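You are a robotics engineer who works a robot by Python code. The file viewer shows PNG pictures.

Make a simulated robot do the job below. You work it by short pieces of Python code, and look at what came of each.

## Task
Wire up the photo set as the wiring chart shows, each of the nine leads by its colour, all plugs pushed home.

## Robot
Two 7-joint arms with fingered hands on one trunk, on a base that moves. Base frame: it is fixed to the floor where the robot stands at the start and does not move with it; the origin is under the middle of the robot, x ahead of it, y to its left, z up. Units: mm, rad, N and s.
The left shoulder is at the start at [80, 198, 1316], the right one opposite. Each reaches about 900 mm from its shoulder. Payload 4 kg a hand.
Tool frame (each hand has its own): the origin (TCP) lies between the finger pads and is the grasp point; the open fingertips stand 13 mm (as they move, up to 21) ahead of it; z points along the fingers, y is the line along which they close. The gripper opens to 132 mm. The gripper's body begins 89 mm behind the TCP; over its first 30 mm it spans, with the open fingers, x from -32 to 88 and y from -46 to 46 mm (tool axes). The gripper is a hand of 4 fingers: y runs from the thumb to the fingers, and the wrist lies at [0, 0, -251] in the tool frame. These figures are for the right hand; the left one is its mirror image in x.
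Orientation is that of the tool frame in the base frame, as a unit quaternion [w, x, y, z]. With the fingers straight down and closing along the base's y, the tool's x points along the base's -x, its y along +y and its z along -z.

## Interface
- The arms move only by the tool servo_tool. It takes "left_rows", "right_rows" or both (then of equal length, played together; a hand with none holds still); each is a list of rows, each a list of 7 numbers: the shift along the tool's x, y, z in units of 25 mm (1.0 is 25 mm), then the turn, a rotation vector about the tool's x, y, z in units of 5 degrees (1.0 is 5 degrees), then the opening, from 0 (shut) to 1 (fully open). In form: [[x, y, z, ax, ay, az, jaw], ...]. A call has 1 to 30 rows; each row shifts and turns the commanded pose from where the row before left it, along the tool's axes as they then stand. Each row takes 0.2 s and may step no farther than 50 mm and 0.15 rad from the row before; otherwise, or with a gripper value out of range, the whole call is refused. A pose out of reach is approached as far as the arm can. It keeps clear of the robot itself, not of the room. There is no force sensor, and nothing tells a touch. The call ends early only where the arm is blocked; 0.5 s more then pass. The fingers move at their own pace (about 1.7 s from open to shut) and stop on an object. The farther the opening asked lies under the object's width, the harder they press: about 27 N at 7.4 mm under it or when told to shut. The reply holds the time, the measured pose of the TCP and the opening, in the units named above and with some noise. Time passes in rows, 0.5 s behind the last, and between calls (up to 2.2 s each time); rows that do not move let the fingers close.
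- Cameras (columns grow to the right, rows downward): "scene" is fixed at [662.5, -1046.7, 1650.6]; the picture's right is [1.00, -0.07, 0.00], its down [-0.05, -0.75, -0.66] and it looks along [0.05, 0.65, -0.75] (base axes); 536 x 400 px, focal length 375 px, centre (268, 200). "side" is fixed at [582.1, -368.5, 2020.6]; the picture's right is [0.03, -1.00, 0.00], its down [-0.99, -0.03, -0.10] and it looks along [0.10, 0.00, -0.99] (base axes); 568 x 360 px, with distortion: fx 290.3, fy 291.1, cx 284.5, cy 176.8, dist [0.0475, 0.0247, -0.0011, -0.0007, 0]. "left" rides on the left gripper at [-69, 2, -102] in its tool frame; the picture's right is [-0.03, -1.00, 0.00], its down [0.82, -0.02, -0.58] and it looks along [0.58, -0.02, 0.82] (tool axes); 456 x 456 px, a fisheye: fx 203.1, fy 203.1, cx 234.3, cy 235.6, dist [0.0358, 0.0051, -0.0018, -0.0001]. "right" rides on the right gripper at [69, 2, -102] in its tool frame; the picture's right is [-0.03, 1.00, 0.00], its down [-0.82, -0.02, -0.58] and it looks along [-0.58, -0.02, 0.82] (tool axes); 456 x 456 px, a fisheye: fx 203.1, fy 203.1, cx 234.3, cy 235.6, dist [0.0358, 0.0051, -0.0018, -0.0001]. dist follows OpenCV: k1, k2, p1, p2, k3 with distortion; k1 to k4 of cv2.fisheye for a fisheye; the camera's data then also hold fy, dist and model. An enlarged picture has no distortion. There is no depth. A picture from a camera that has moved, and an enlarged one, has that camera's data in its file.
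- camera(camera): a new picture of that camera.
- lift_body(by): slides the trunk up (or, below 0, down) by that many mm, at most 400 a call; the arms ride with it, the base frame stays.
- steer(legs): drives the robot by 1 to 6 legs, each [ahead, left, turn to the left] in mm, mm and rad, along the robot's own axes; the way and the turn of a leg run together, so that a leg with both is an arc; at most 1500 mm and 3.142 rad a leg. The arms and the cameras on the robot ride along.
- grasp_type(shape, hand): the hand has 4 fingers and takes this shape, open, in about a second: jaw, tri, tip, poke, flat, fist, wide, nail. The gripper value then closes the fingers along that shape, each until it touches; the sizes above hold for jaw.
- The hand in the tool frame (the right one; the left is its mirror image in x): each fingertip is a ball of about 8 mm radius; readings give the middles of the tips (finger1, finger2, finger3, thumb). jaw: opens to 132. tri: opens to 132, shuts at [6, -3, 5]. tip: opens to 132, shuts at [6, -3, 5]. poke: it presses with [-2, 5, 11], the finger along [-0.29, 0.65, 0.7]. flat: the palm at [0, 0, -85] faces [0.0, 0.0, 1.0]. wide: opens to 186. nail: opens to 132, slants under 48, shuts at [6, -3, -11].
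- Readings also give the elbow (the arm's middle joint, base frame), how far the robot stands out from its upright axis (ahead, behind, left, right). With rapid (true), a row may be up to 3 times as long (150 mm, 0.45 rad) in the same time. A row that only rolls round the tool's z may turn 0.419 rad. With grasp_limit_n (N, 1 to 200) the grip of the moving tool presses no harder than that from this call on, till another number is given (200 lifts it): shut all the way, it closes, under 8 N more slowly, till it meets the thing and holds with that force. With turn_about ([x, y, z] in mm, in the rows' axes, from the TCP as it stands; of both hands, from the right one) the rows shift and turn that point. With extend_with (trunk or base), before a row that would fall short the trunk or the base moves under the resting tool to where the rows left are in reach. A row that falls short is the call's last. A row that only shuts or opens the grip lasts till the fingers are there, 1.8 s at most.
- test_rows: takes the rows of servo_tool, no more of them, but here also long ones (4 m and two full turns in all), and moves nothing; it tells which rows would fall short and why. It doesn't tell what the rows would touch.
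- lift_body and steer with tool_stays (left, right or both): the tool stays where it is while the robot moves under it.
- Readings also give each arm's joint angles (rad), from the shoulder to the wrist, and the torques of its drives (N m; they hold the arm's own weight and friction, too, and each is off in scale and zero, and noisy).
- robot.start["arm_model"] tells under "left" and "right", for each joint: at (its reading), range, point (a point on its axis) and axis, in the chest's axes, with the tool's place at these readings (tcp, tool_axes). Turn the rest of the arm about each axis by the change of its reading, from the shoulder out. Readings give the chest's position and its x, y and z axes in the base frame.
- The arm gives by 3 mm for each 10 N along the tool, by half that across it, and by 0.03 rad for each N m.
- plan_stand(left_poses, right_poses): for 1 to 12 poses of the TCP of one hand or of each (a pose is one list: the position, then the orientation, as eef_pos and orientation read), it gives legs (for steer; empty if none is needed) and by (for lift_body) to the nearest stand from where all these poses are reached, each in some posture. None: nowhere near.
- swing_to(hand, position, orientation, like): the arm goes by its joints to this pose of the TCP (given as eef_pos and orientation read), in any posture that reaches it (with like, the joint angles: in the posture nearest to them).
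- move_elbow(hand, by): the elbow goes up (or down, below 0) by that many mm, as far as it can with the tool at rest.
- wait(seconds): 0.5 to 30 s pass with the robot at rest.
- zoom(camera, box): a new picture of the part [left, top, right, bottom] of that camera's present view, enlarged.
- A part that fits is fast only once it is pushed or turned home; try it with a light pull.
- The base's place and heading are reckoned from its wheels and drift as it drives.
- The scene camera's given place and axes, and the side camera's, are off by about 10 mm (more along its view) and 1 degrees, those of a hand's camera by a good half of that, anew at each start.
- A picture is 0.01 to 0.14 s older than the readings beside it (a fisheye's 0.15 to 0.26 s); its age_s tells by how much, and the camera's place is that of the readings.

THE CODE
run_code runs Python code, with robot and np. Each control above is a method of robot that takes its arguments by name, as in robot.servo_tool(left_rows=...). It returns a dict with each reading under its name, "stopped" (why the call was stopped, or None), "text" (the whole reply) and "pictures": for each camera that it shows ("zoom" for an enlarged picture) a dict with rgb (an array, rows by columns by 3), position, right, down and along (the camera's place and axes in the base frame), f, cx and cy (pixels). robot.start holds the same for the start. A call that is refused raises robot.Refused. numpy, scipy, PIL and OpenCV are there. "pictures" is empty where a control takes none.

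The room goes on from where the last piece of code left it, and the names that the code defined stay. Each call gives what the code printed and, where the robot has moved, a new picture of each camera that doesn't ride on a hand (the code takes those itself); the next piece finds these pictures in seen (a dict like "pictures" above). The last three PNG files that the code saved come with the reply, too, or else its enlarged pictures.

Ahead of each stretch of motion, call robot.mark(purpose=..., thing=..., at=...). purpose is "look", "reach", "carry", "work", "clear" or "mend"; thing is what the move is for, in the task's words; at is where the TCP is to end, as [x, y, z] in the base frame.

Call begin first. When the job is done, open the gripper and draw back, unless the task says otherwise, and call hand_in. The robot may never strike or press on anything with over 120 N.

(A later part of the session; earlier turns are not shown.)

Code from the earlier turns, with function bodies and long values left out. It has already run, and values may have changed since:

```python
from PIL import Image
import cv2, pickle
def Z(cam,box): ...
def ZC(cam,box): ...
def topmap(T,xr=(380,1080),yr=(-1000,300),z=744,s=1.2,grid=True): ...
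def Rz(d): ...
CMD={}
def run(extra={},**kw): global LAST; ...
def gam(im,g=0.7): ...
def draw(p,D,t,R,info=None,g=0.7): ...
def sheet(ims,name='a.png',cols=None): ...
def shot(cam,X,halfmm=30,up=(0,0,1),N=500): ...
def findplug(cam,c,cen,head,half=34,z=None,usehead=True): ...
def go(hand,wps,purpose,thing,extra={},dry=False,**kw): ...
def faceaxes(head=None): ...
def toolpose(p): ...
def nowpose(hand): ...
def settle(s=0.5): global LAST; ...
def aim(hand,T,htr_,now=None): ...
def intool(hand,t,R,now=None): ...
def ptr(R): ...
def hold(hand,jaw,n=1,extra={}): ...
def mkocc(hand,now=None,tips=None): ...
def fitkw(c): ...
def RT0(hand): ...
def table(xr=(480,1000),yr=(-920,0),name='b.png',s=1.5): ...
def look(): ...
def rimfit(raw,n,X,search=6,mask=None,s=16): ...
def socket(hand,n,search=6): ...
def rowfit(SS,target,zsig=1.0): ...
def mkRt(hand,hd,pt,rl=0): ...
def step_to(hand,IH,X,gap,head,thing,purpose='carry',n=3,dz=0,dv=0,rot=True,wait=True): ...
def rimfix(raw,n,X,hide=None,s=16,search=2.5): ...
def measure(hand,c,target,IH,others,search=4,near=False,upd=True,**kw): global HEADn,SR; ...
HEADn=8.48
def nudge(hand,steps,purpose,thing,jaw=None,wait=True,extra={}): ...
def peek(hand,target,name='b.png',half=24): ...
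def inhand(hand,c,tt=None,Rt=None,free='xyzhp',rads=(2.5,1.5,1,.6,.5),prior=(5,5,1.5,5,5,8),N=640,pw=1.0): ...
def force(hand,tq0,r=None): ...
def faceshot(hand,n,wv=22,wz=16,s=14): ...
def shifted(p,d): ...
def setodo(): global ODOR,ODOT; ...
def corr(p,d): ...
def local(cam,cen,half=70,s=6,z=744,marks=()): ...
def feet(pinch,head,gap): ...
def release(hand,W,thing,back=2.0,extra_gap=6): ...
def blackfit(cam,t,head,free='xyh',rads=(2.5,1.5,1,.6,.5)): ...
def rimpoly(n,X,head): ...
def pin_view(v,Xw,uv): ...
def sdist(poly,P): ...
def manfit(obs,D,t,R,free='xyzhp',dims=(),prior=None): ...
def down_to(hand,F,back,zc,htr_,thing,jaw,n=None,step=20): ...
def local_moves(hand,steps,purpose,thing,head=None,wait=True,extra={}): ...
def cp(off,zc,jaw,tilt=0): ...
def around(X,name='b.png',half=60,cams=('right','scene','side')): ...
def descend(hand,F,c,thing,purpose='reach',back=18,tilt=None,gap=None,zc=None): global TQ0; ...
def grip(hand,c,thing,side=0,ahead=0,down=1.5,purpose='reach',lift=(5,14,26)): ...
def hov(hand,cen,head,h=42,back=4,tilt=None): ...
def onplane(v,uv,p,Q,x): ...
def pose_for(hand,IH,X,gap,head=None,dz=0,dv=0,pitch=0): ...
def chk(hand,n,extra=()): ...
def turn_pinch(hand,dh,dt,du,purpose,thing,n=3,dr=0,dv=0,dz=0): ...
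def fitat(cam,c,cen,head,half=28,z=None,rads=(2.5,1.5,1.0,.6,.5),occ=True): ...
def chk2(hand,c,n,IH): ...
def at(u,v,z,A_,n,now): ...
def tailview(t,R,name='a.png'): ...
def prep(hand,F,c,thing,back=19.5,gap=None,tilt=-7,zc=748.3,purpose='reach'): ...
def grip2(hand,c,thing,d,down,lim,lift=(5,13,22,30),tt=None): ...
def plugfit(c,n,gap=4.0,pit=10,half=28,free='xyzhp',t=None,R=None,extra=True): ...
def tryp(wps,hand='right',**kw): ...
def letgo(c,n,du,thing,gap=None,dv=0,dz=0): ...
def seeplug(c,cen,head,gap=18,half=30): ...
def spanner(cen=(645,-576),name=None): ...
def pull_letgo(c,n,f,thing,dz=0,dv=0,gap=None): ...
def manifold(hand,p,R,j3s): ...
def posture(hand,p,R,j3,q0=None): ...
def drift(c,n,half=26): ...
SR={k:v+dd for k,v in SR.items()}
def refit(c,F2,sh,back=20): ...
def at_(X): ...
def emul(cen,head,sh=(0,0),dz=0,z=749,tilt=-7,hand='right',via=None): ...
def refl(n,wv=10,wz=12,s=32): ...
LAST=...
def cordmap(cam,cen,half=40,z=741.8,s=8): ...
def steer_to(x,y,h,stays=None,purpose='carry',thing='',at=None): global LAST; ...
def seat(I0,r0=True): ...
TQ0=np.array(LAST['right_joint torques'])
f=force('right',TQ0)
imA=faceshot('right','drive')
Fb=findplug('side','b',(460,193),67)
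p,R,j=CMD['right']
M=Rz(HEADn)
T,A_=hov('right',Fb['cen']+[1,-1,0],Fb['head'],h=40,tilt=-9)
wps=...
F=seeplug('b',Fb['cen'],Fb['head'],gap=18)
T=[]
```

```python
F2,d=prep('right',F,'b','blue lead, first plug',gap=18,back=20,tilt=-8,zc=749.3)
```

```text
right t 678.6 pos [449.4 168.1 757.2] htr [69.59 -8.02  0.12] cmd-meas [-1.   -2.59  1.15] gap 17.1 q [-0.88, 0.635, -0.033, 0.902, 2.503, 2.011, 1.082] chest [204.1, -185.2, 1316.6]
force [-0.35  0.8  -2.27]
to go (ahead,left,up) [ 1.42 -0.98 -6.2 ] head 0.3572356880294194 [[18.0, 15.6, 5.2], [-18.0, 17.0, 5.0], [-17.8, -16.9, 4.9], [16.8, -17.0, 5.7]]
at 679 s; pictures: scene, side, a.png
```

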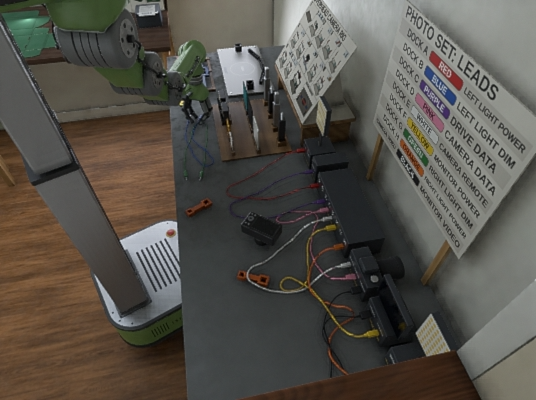

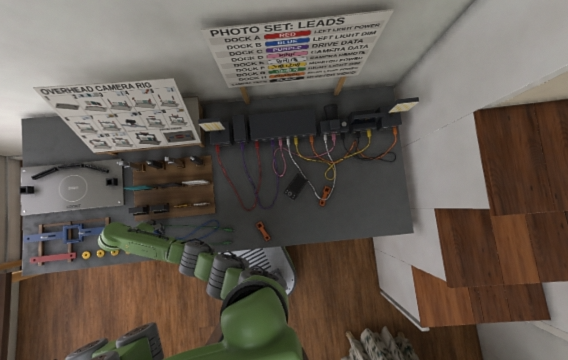

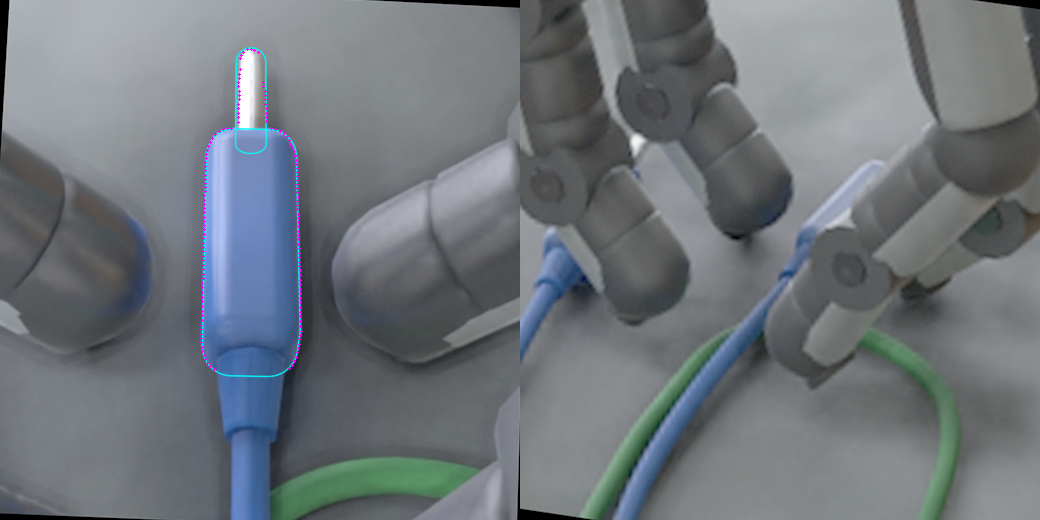

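```python
thing='blue lead, first plug'
local_moves('right',[(d[0]*0.7,d[1],-1.0),(d[0],d[1],-2.6)],'reach',thing); f=force('right',TQ0); print('force',f)
if f[2]>-6.5 and False: pass
sheet([gam(shot('scene',F2['cen'],35,(0,0,1),N=640)['rgb'],0.5),gam(shot('right',F2['cen'],30,F2['R'][:,0],N=640)['rgb'],0.6)],'a.png')
```

```text
right t 680.4 pos [450.7 168.6 757.1] htr [69.52 -7.6   0.11] cmd-meas [-0.89 -2.09 -1.35] gap 17.2 q [-0.88, 0.644, -0.037, 0.894, 2.51, 1.993, 1.093] chest [202.9, -186.8, 1316.4]
force [ 0.48  3.89 -9.82]
at 680 s; pictures: scene, side, a.png
```

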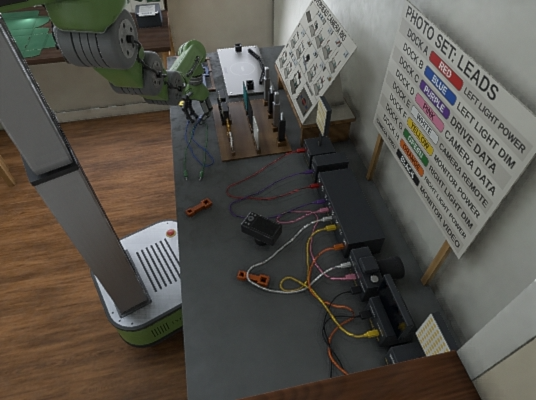

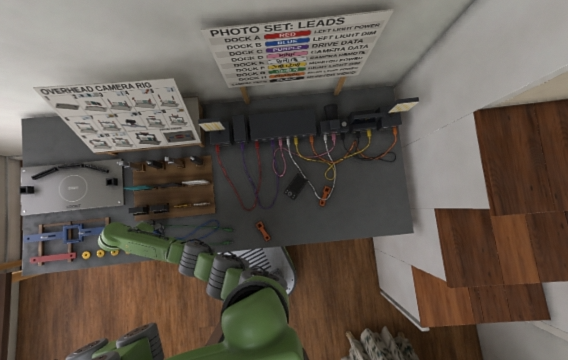

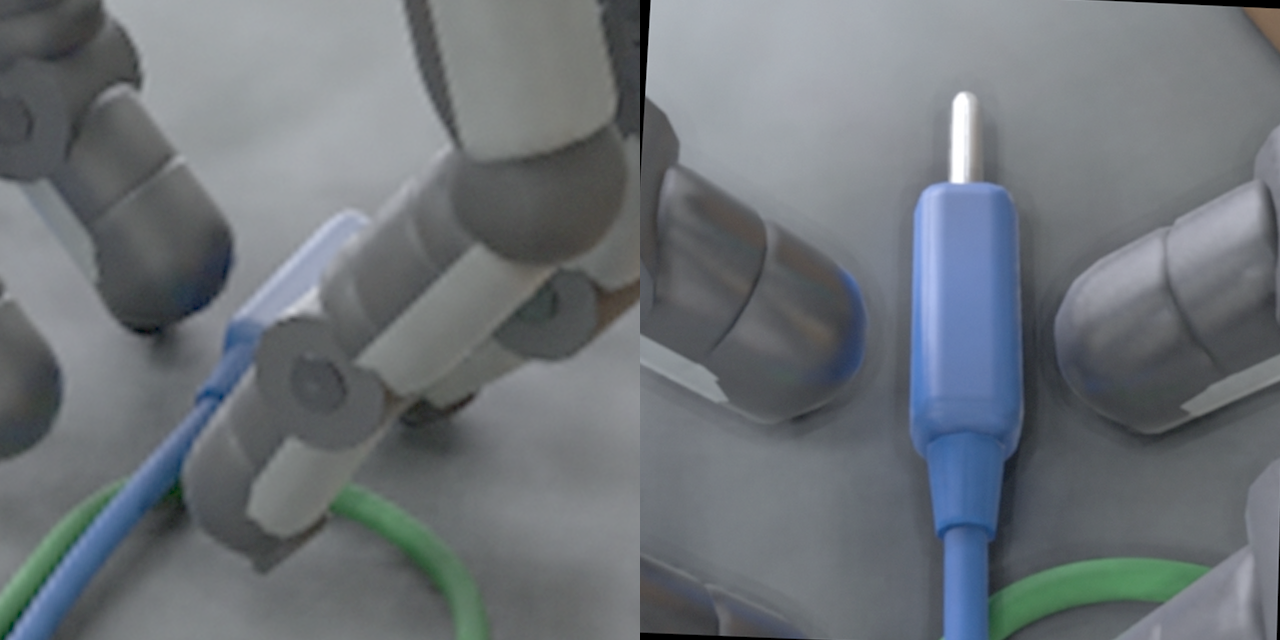

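```python
def grip3(hand,c,thing,lim,lift=(5,13,22,30)):
    local_moves(hand,[(0,0,0,0.0),(0,0,0,0.0)],'reach',thing,extra=dict(grasp_limit_n=lim),wait=False); print('force',force(hand,TQ0),LAST[hand+'_fingertips'])
    local_moves(hand,[(0,0,z) for z in lift],'carry',thing); print(LAST[hand+'_fingertips'])
    I=inhand(hand,c,np.array([-37.5,0,7.3]),mkRt(hand,0,7.5)); p,Q=I['now']
    print('axis at pinch (tool)',I['tt']+I['Rt']@[-19,0,0])
    sheet([draw(I['v'],I['D'],I['t'],I['R'],I['inf'],0.6),gam(shot('scene',p+Q@[0,0,5],45,(0,0,1),N=640)['rgb'],0.5)],'a.png'); return I
IH=grip3('right','b',thing,15)
```

```text
right t 681.8 pos [452.4 169.1 756.1] htr [69.68 -7.6   0.12] cmd-meas [-2.59 -2.59 -0.35] gap 1.8 q [-0.878, 0.644, -0.038, 0.892, 2.512, 1.99, 1.093] chest [204.2, -185.3, 1315.6]
force [-0.53 -0.38 -7.17] [[18.4, 4.9, 4.1], [-17.2, 8.9, 3.7], [-18.2, -11.3, 4.0], [18.6, -4.8, 4.2]]
right t 683.5 pos [451.1 168.8 782. ] htr [69.68 -7.85  0.16] cmd-meas [-1.29 -2.29  3.75] gap 1.9 q [-0.88, 0.597, 0.026, 0.969, 2.429, 2.142, 1.011] chest [204.6, -184.9, 1315.6]
[[18.4, 4.9, 4.1], [-17.2, 8.9, 3.7], [-18.2, -11.3, 4.0], [18.6, -4.8, 4.2]]
in hand [-37.33  -0.6    7.55] hpr [-0.08  6.86  0.01] sd [0.47 0.05 0.62 0.2  0.99] rms 0.087 95
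axis at pinch (tool) [-18.47  -0.57   9.82]
at 684 s; pictures: scene, side, a.png
```

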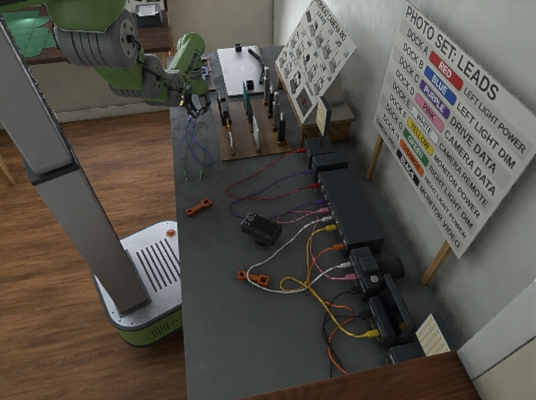

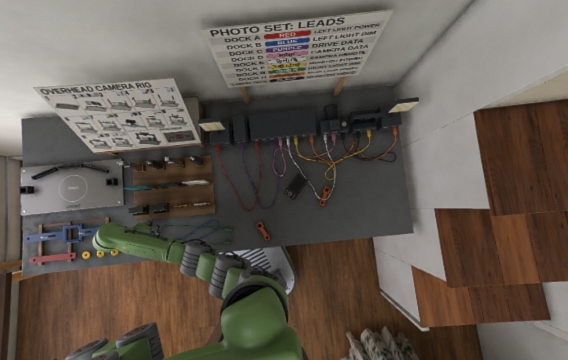

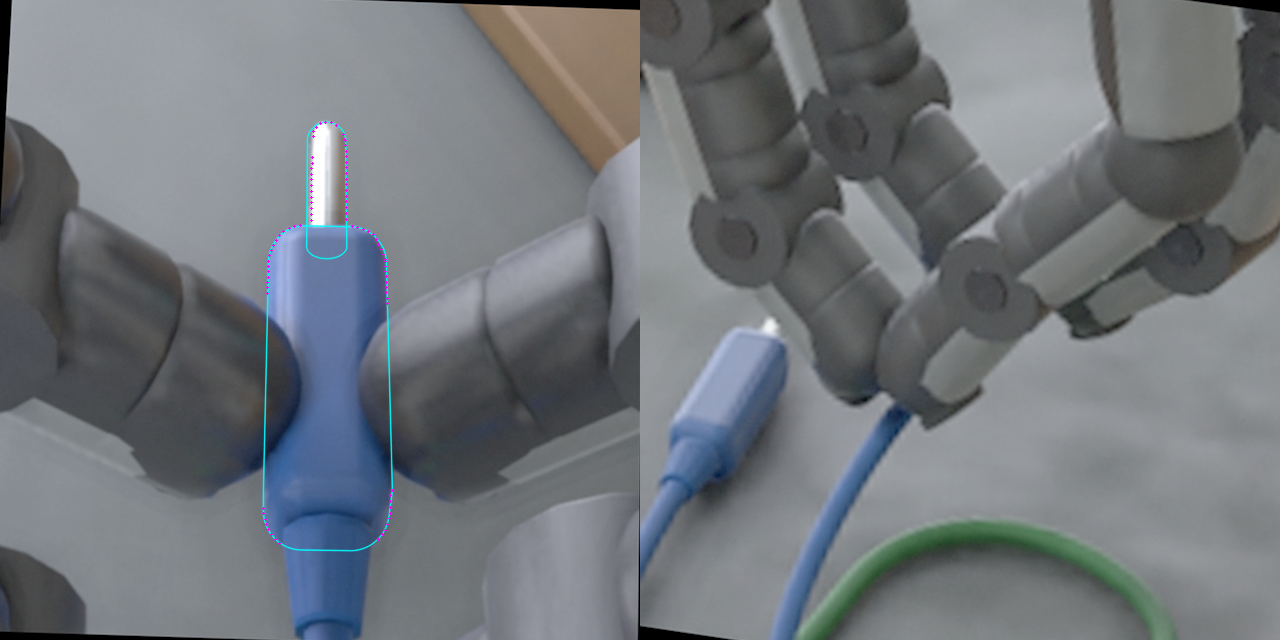

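```python
thing='blue lead, plug to dock B'
T,A_=pose_for('right',IH,SR['B'],19); print(T,A_)
W=[((449,115,855),(66,-8,0),0),((452,15,920),(58,-8,0),0),((478,-95,940),(42,-8,0),0),((575,-180,910),(24,-8,0),0)]
W2=[((700,-250,845),(11,-7.5,0),0),(T+[-14,-2,18],A_,0),(T,A_,0)]
print(tryp([(np.array(a,float),b,c) for a,b,c in W+W2],step=36,astep=7.5))
ok=go('right',W,'carry',thing,step=34)
T_=[ZC('scene',[x0,y0,x0+90,y0+67]) for x0 in (170,) for y0 in (120,165)]
sheet([gam(cv2.resize(Z('scene',[160,90,340,240])['rgb'],(1080,900)),0.6)],'a.png'); print(LAST['right_fingertips'])
```

```text
[ 800.78 -274.16  786.96] [ 8.53 -6.86  0.  ]
 row 16 (row 16: the arm would meet the robot's body; short by 37.0 mm and 0.052 rad; another posture of the arm reaches the last pose; with extend_with the robot looks for a place from which the rows a n22
right t 687.0 pos [ 576.4 -179.5  909.2] htr [23.94 -7.98 -0.07] cmd-meas [-1.4 -0.5  0.8] gap 1.9 q [-0.065, -0.948, 1.499, 1.353, 1.946, 2.779, 0.524] chest [204.0, -187.6, 1316.6]
[[18.4, 4.9, 4.1], [-17.2, 8.9, 3.7], [-17.9, -10.7, 3.2], [18.6, -4.8, 4.2]]
at 687 s; pictures: scene, side, a.png
```

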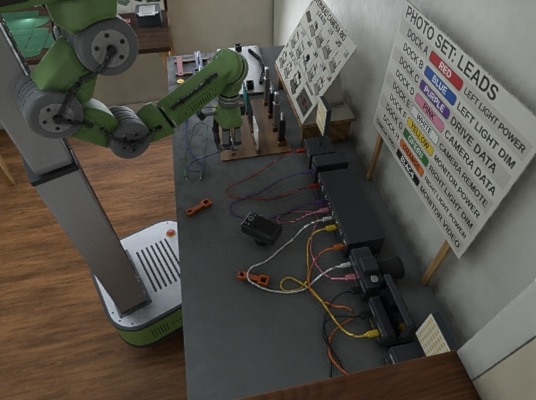

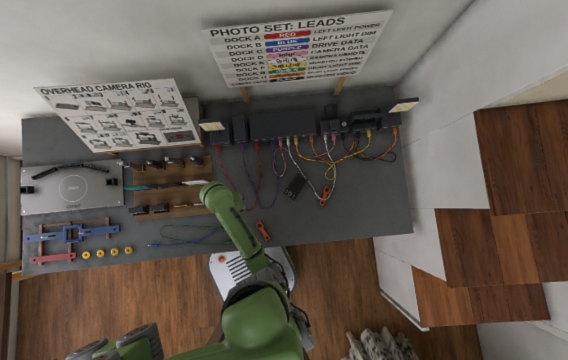

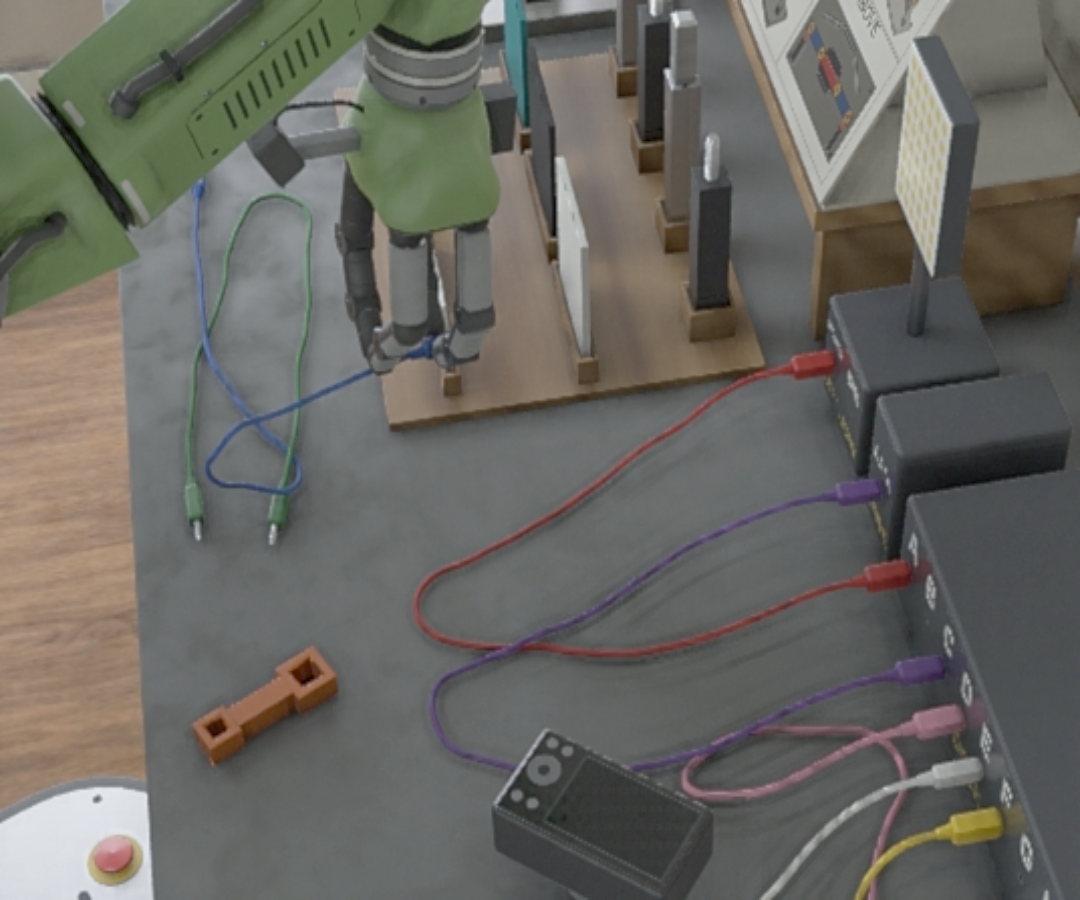

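```python
print(LAST['right_elbow'] if 'right_elbow' in LAST else [k for k in LAST])
A=lambda L:[(np.array(a,float),b,c) for a,b,c in L]
for name,W2 in dict(a=[((700,-250,845),(11,-7.5,0),0),(T+[-14,-2,18],A_,0),(T,A_,0)],
  b=[((700,-195,860),(14,-7.5,0),0),((775,-250,822),A_,0),(T+[-8,-2,12],A_,0),(T,A_,0)],
  c=[((660,-180,860),(18,-7.5,0),0),((760,-200,835),(12,-7.5,0),0),((785,-255,815),A_,0),(T+[-6,-1,12],A_,0),(T,A_,0)],
  d=[((650,-185,835),(18,-7.5,0),0),((745,-220,822),(12,-7.5,0),0),(T+[-12,-1,18],A_,0),(T,A_,0)]).items():
    print(name,tryp(A(W2),step=34,astep=7.5))
for by in (60,120): pass
```

```text
[356.3, -330.0, 1093.1]
a  row 3 (row 3: the arm would meet the robot's body; short by 18.0 mm and 0.035 rad; another posture of the arm reaches the last pose; with extend_with the robot looks for a place from which the rows are n10
b ok n11
c ok n11
d ok n11
at 687 s; pictures: scene, side
```

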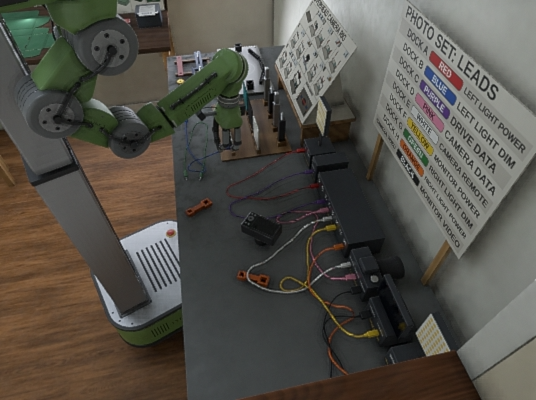

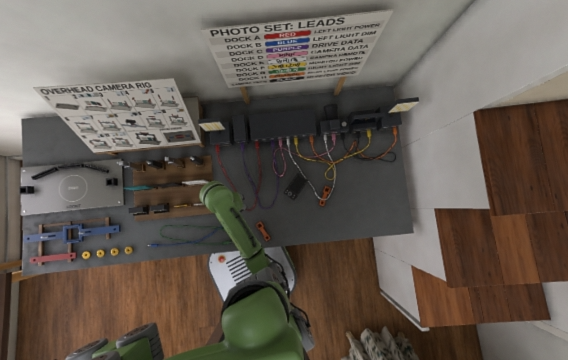

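```python
ok=go('right',[((650,-185,835),(18,-7.5,0),0),((745,-220,820),(12,-7.5,0),0),(T+[-12,-1,18],A_,0),(T,A_,0)],'carry',thing,step=28); settle(); print(LAST['right_fingertips'])
I=measure('right','b','B',IH,[],search=8,rads=(1.2,.7,.5,.4),prior=(5,5,1,5,2,4),pw=0.01)
sheet([gam(cv2.resize(Z('scene',[160,90,340,240])['rgb'],(1080,900)),0.6)],'b.png')
```

```text
right t 690.1 pos [ 802.3 -274.3  786.7] htr [ 8.5  -6.91 -0.06] cmd-meas [-1.52  0.14  0.26] gap 1.9 q [0.405, 0.063, 0.74, 0.827, 2.375, 2.173, 0.771] chest [204.6, -187.9, 1312.6]
[[18.4, 4.9, 4.1], [-17.2, 8.9, 3.7], [-17.9, -10.7, 3.2], [18.6, -4.8, 4.2]]
in hand [-37.02  -0.71   7.16] hpr [-0.75  7.23  0.09] sd [0.46 0.08 0.55 0.29 1.71] rms 0.035 86
[('B', 0.88, [5.92, 5.89])]
row [ 867.4  -266.01  775.  ] head 8.45 roll 0.0 sd [1.02 0.11 1.   1.   0.2 ] res [0.0]
socket-tip (u,v,z) [16.86 -1.07  1.14] plug hpr [-0.66  0.57 -0.18] hand [ 8.51 -6.66 -0.18]
at 691 s; pictures: scene, side, a.png, b.png
```

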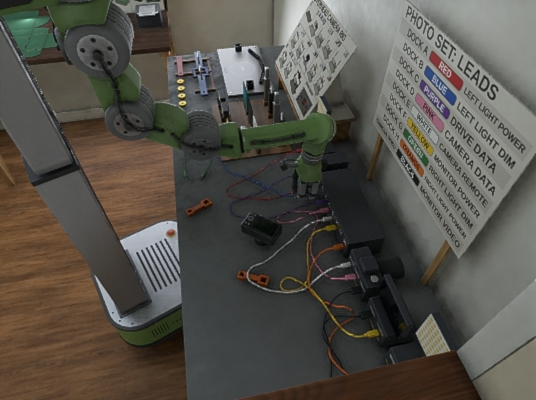

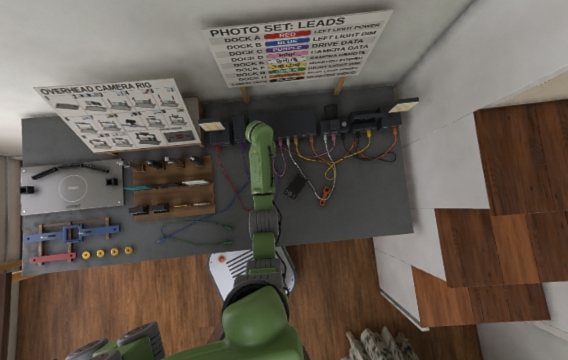

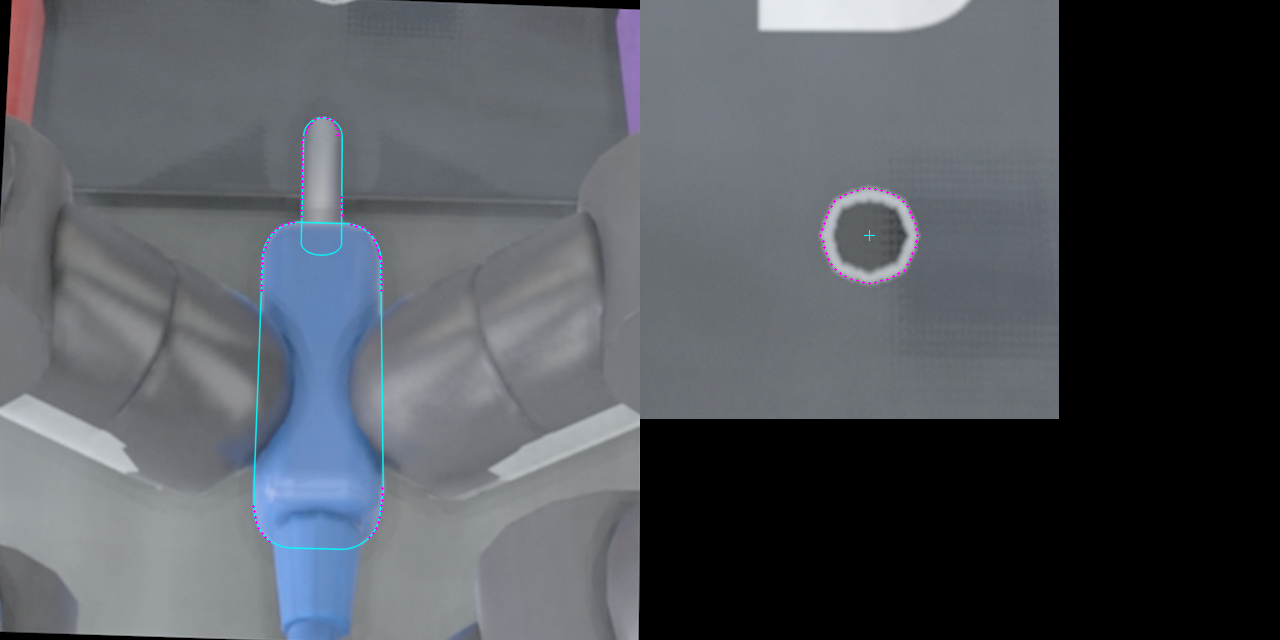

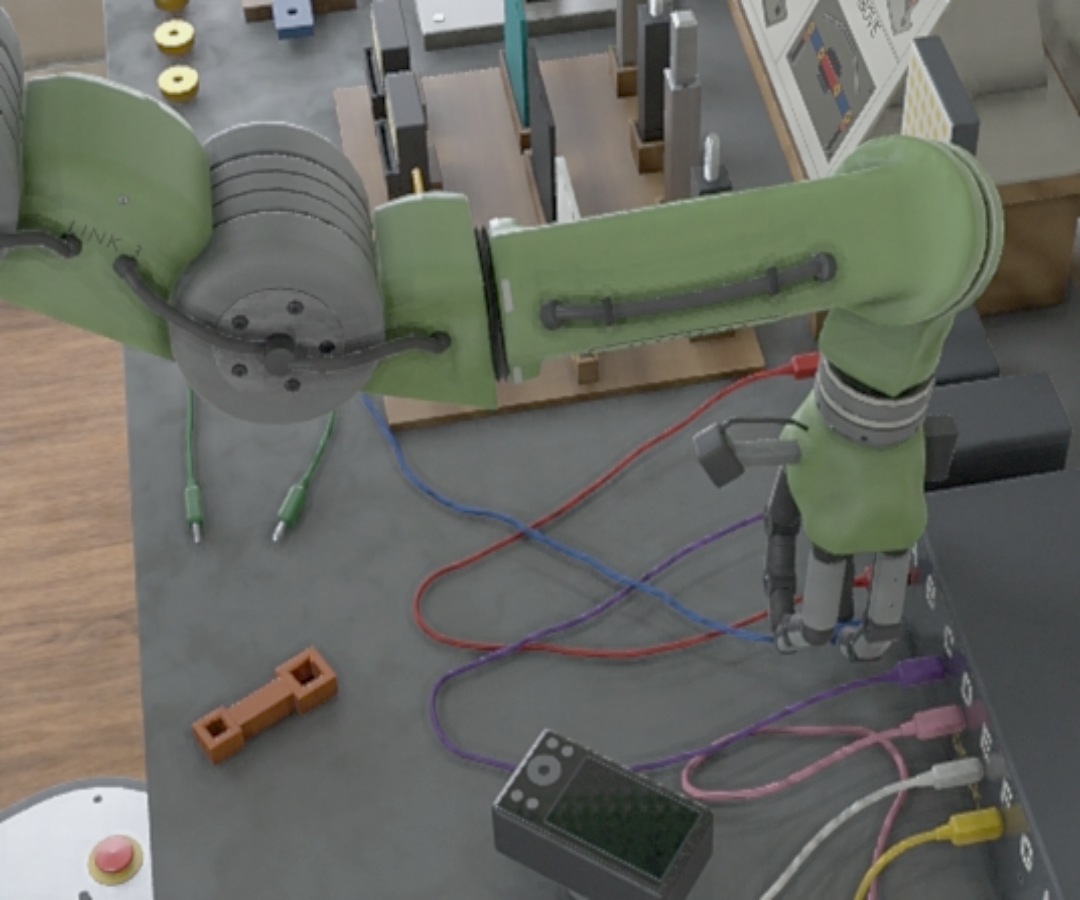

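```python
step_to('right',I,SR['B'],3,HEADn,thing,dz=0.4)
I=measure('right','b','B',I,[],near=True,rads=(1.2,.7,.5,.4),prior=(5,5,1,5,2,4),pw=0.01)
sheet(list(refl('B')),'b.png')
```

```text
moved by [14.06  0.39  2.03] to htr [ 9.22 -7.42  0.19]
in hand [-36.97  -0.73   7.16] hpr [-0.81  7.29  0.1 ] sd [0.46 0.08 0.54 0.29 1.7 ] rms 0.028 85
[('B', 1, [5.83, 5.84])]
row [ 866.91 -264.04  775.  ] head 8.45 roll 0.0 sd [0.87 0.11 1.   1.   0.2 ] res [0.0]
socket-tip (u,v,z) [ 3.48 -0.68 -0.1 ] plug hpr [-0.07 -0.23 -0.2 ] hand [ 9.16 -7.52 -0.19]
ray dz/du -1.1482461534349657
at 692 s; pictures: scene, side, a.png, b.png
```

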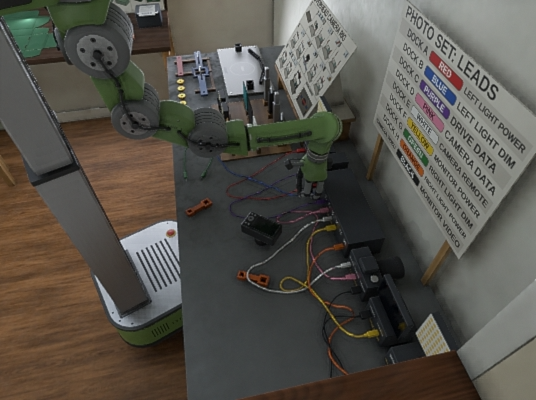

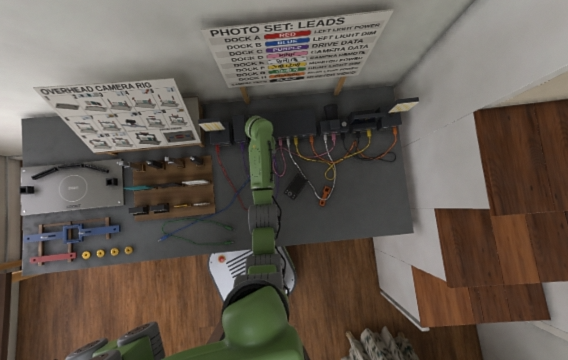

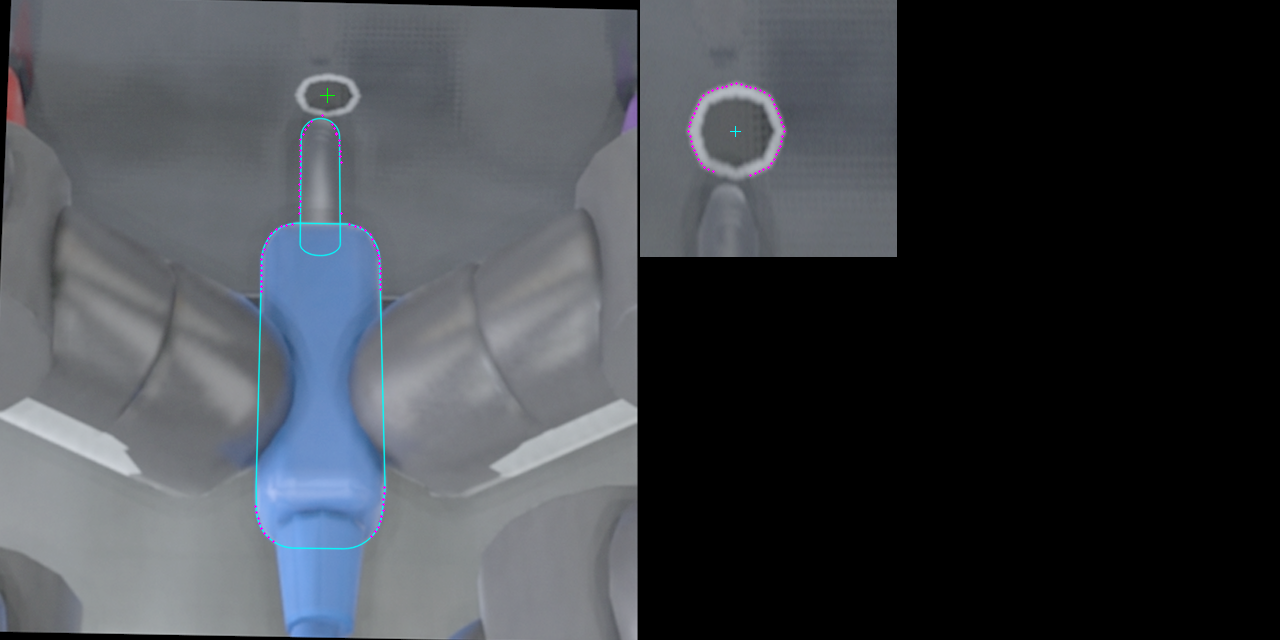

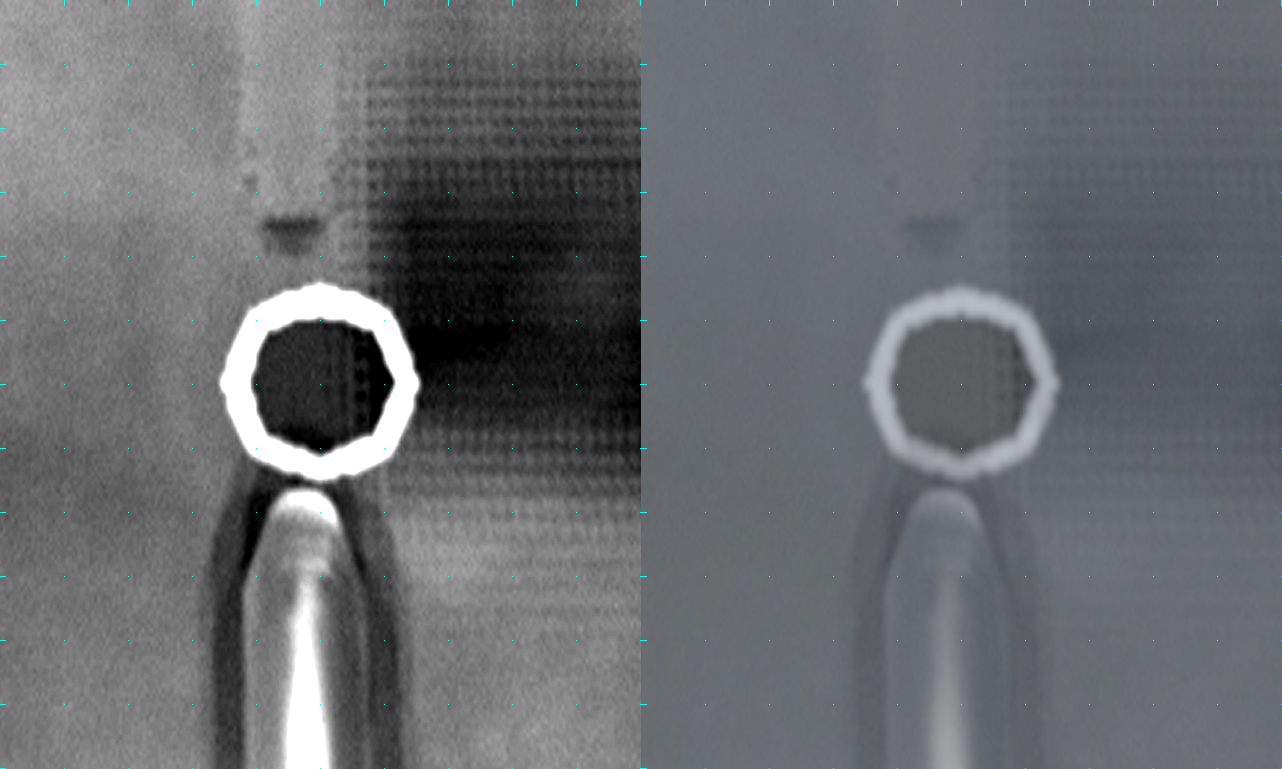

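```python
thing='blue lead, plug into dock B'
TQ0=np.array(LAST['right_joint torques'])
nudge('right',[(1.6,-0.7,-0.1),(3.6,-0.7,-0.1),(5.8,-0.7,-0.1),(8,-0.7,0)],'work',thing)
I2=chk2('right','b','B',I)
```

```text
right t 694.0 pos [ 823.1 -272.2  787.9] htr [ 8.95 -7.49 -0.22] cmd-meas [-0.25 -1.09  1.09] gap 1.9 q [0.405, 0.175, 0.677, 0.752, 2.388, 2.149, 0.777] chest [204.7, -187.9, 1312.6]
torq [-0.13, 13.88, 12.07, 5.18, -0.05, 0.32, 0.02] tips [[18.4, 4.9, 4.1], [-17.2, 8.9, 3.7], [-17.9, -10.7, 3.2], [18.6, -4.8, 4.2]]
force [-0.5  -0.67  2.17]
in hand [-36.92  -0.73   7.63] hpr [-0.87  6.24  0.11] sd [0.7  0.08 0.7  0.3  2.69] rms 0.032 86
socket-body [10.3  -0.47 -1.2 ] plug hpr [-0.26 -1.22 -0.17]
at 694 s; pictures: scene, side, a.png
```

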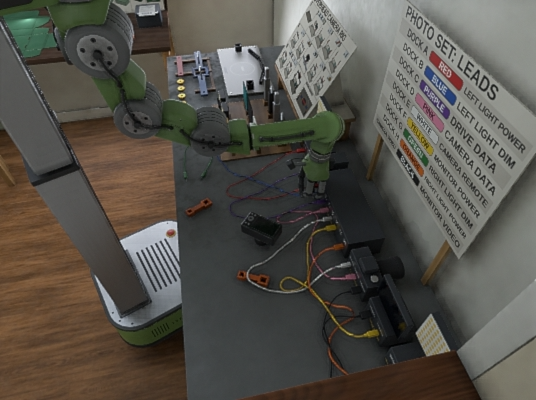

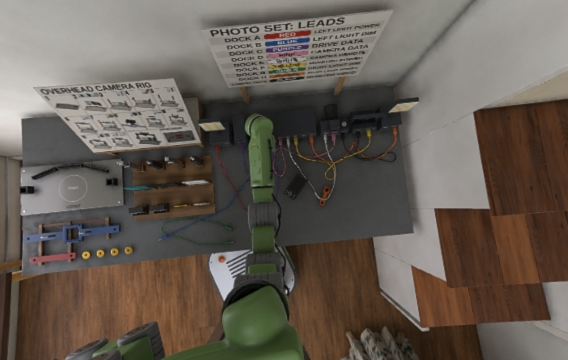

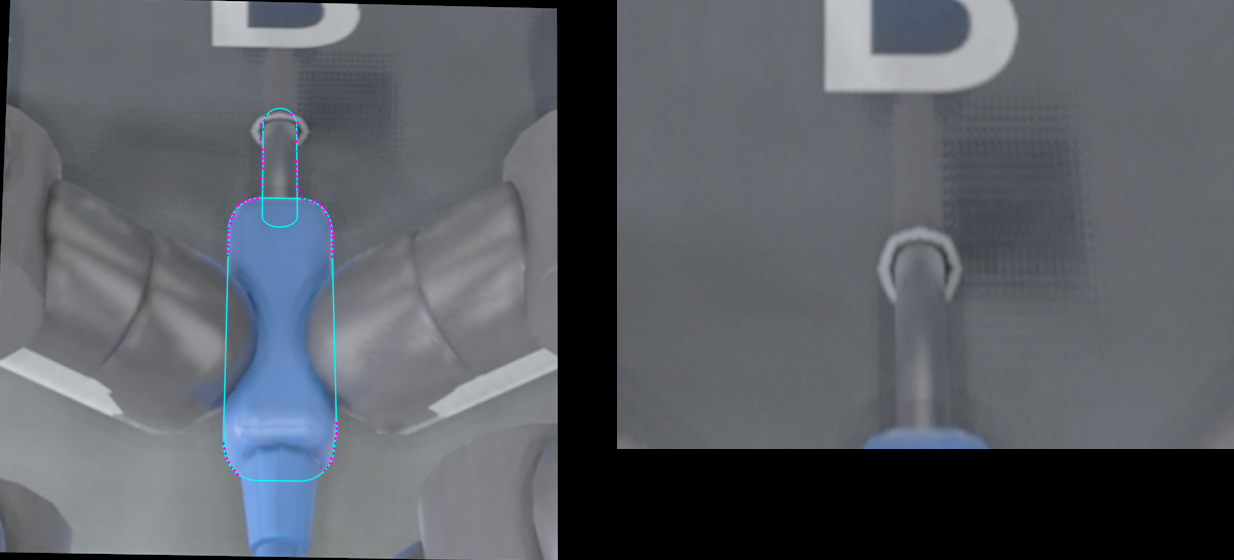

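```python
nudge('right',[(2.5,0,0),(5,0,0),(7.5,0,0.1),(10,0,0.3),(12.5,0,0.5),(14.8,0,0.7),(16.8,0,0.8)],'work',thing,extra=dict(grasp_limit_n=19))
I2=chk2('right','b','B',I2)
```

```text
right t 696.5 pos [ 835.1 -270.3  788.1] htr [ 8.74 -7.7   0.01] cmd-meas [ 4.37 -0.52  1.69] gap 1.9 q [0.401, 0.262, 0.616, 0.698, 2.407, 2.117, 0.801] chest [203.6, -187.2, 1312.4]
torq [-1.2, 19.39, 15.28, 7.27, 0.36, -1.0, -0.12] tips [[18.4, 4.9, 4.1], [-17.2, 8.9, 3.7], [-17.9, -10.7, 3.2], [18.6, -4.8, 4.2]]
force [9.2  0.81 1.13]
in hand [-35.64  -1.24   7.63] hpr [-1.88  5.48  0.21] sd [0.67 0.09 0.67 0.28 2.54] rms 0.036 65
socket-body [ 0.04  0.54 -1.46] plug hpr [-1.54 -2.3  -0.24]
at 697 s; pictures: scene, side, a.png
```

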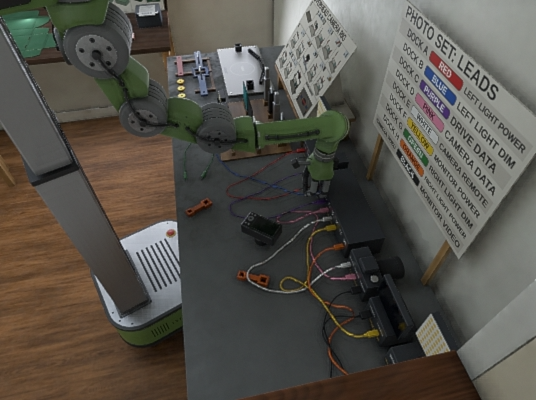

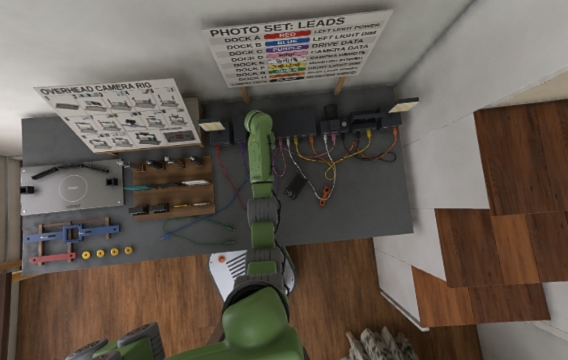

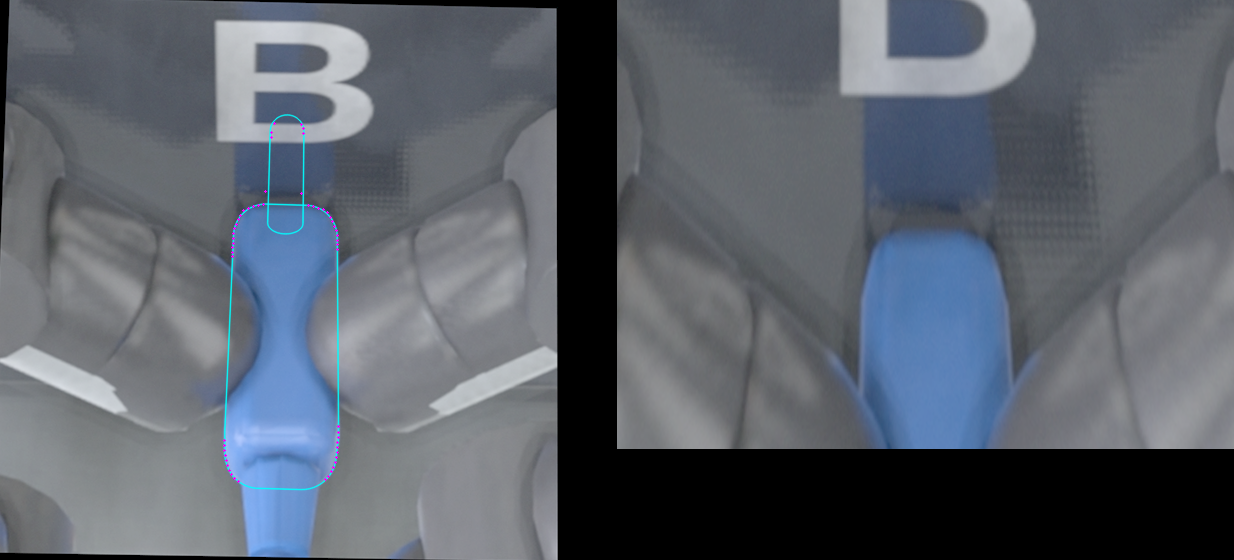

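```python
nudge('right',[(1.6,0.1,0.1),(3.2,0.2,0.2)],'work','blue lead, plug home in dock B')
I2=chk2('right','b','B',I2)
```

```text
right t 698.1 pos [ 836.1 -268.4  787.1] htr [ 8.73 -7.83 -0.09] cmd-meas [ 6.51 -1.75  2.89] gap 1.9 q [0.401, 0.278, 0.604, 0.688, 2.41, 2.112, 0.806] chest [203.0, -187.5, 1313.3]
torq [-2.16, 22.25, 16.56, 7.29, 0.69, -1.77, -0.11] tips [[18.4, 4.9, 4.1], [-17.2, 8.9, 3.7], [-18.0, -11.3, 5.3], [18.6, -4.8, 4.2]]
force [14.94  2.08 -1.95]
in hand [-34.93  -1.27   7.13] hpr [-1.43  6.24  0.16] sd [0.61 0.09 0.64 0.28 2.53] rms 0.038 64
socket-body [-0.92  2.5  -0.73] plug hpr [-1.11 -1.76 -0.26]
at 698 s; pictures: scene, side, a.png
```

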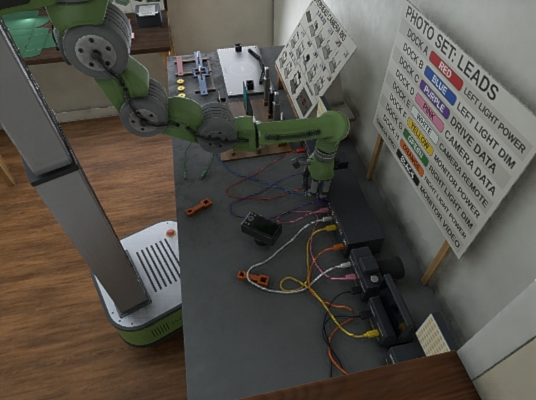

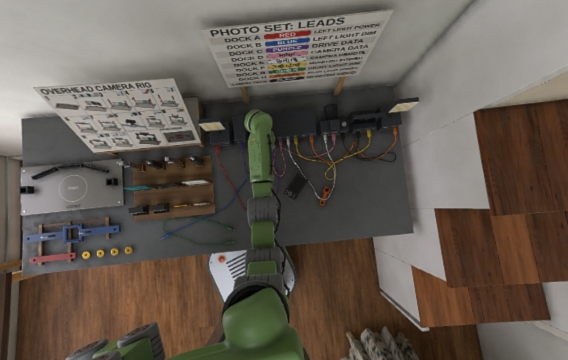

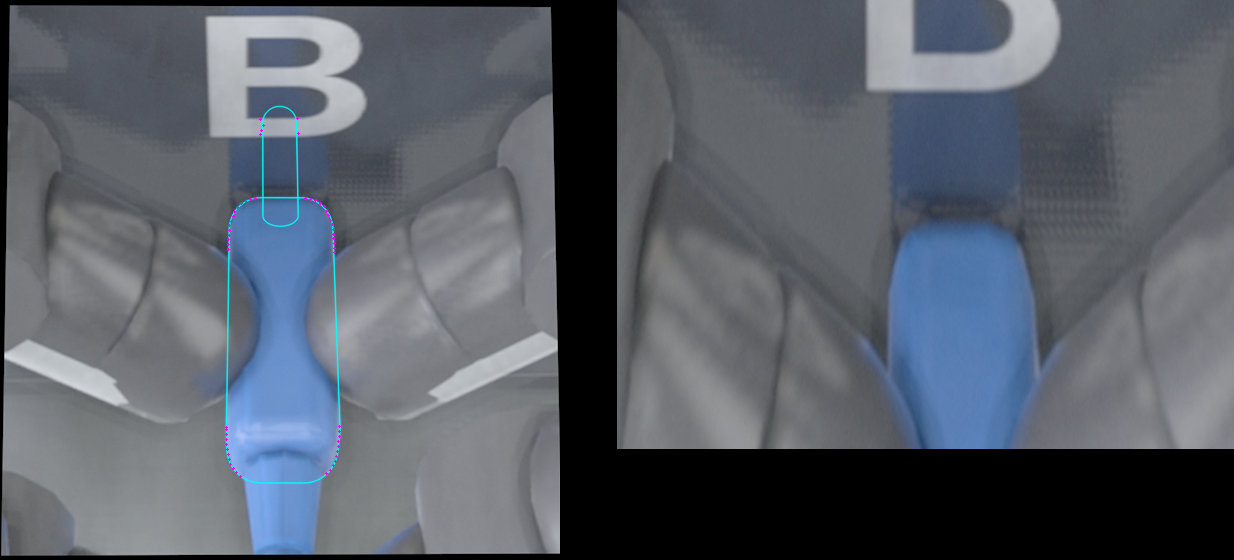

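```python
pull_letgo('b','B',15.5,'blue lead, plug in dock B',dz=-0.6)
T=[]
for x0 in (130,195):
    for y0 in (190,225): T.append(ZC('side',[x0,y0,x0+70,y0+44]))
Image.fromarray(topmap(T,(370,640),(-320,240),743,3.0)).save('b.png')
```

```text
right t 699.5 pos [ 835.  -270.2  787.3] htr [ 9.06 -7.38 -0.22] cmd-meas [-2.44 -1.44  2.09] gap 1.9 q [0.403, 0.236, 0.634, 0.721, 2.403, 2.122, 0.794] chest [207.1, -188.0, 1312.5]
torq [-0.65, 13.04, 11.52, 4.21, 0.0, 0.94, -0.1] tips [[18.4, 4.9, 4.1], [-17.2, 8.9, 3.7], [-18.0, -11.3, 5.3], [18.6, -4.8, 4.2]]
pull [-3.72 -0.08  3.  ]
right t 701.6 pos [ 836.1 -271.4  789.5] htr [ 9.07 -7.37 -0.11] cmd-meas [-1.3   0.09 -0.11] gap 13.9 q [0.405, 0.244, 0.628, 0.714, 2.405, 2.121, 0.794] chest [206.1, -186.6, 1313.8]
torq [-0.61, 13.87, 11.31, 4.26, -0.01, 0.36, 0.0] tips [[18.3, 15.0, 5.0], [-17.7, 15.0, 4.8], [-18.0, -16.2, 5.0], [18.4, -14.5, 5.4]]
force [-0.25 -0.24  0.09]
at 702 s; pictures: scene, side, a.png, b.png
```

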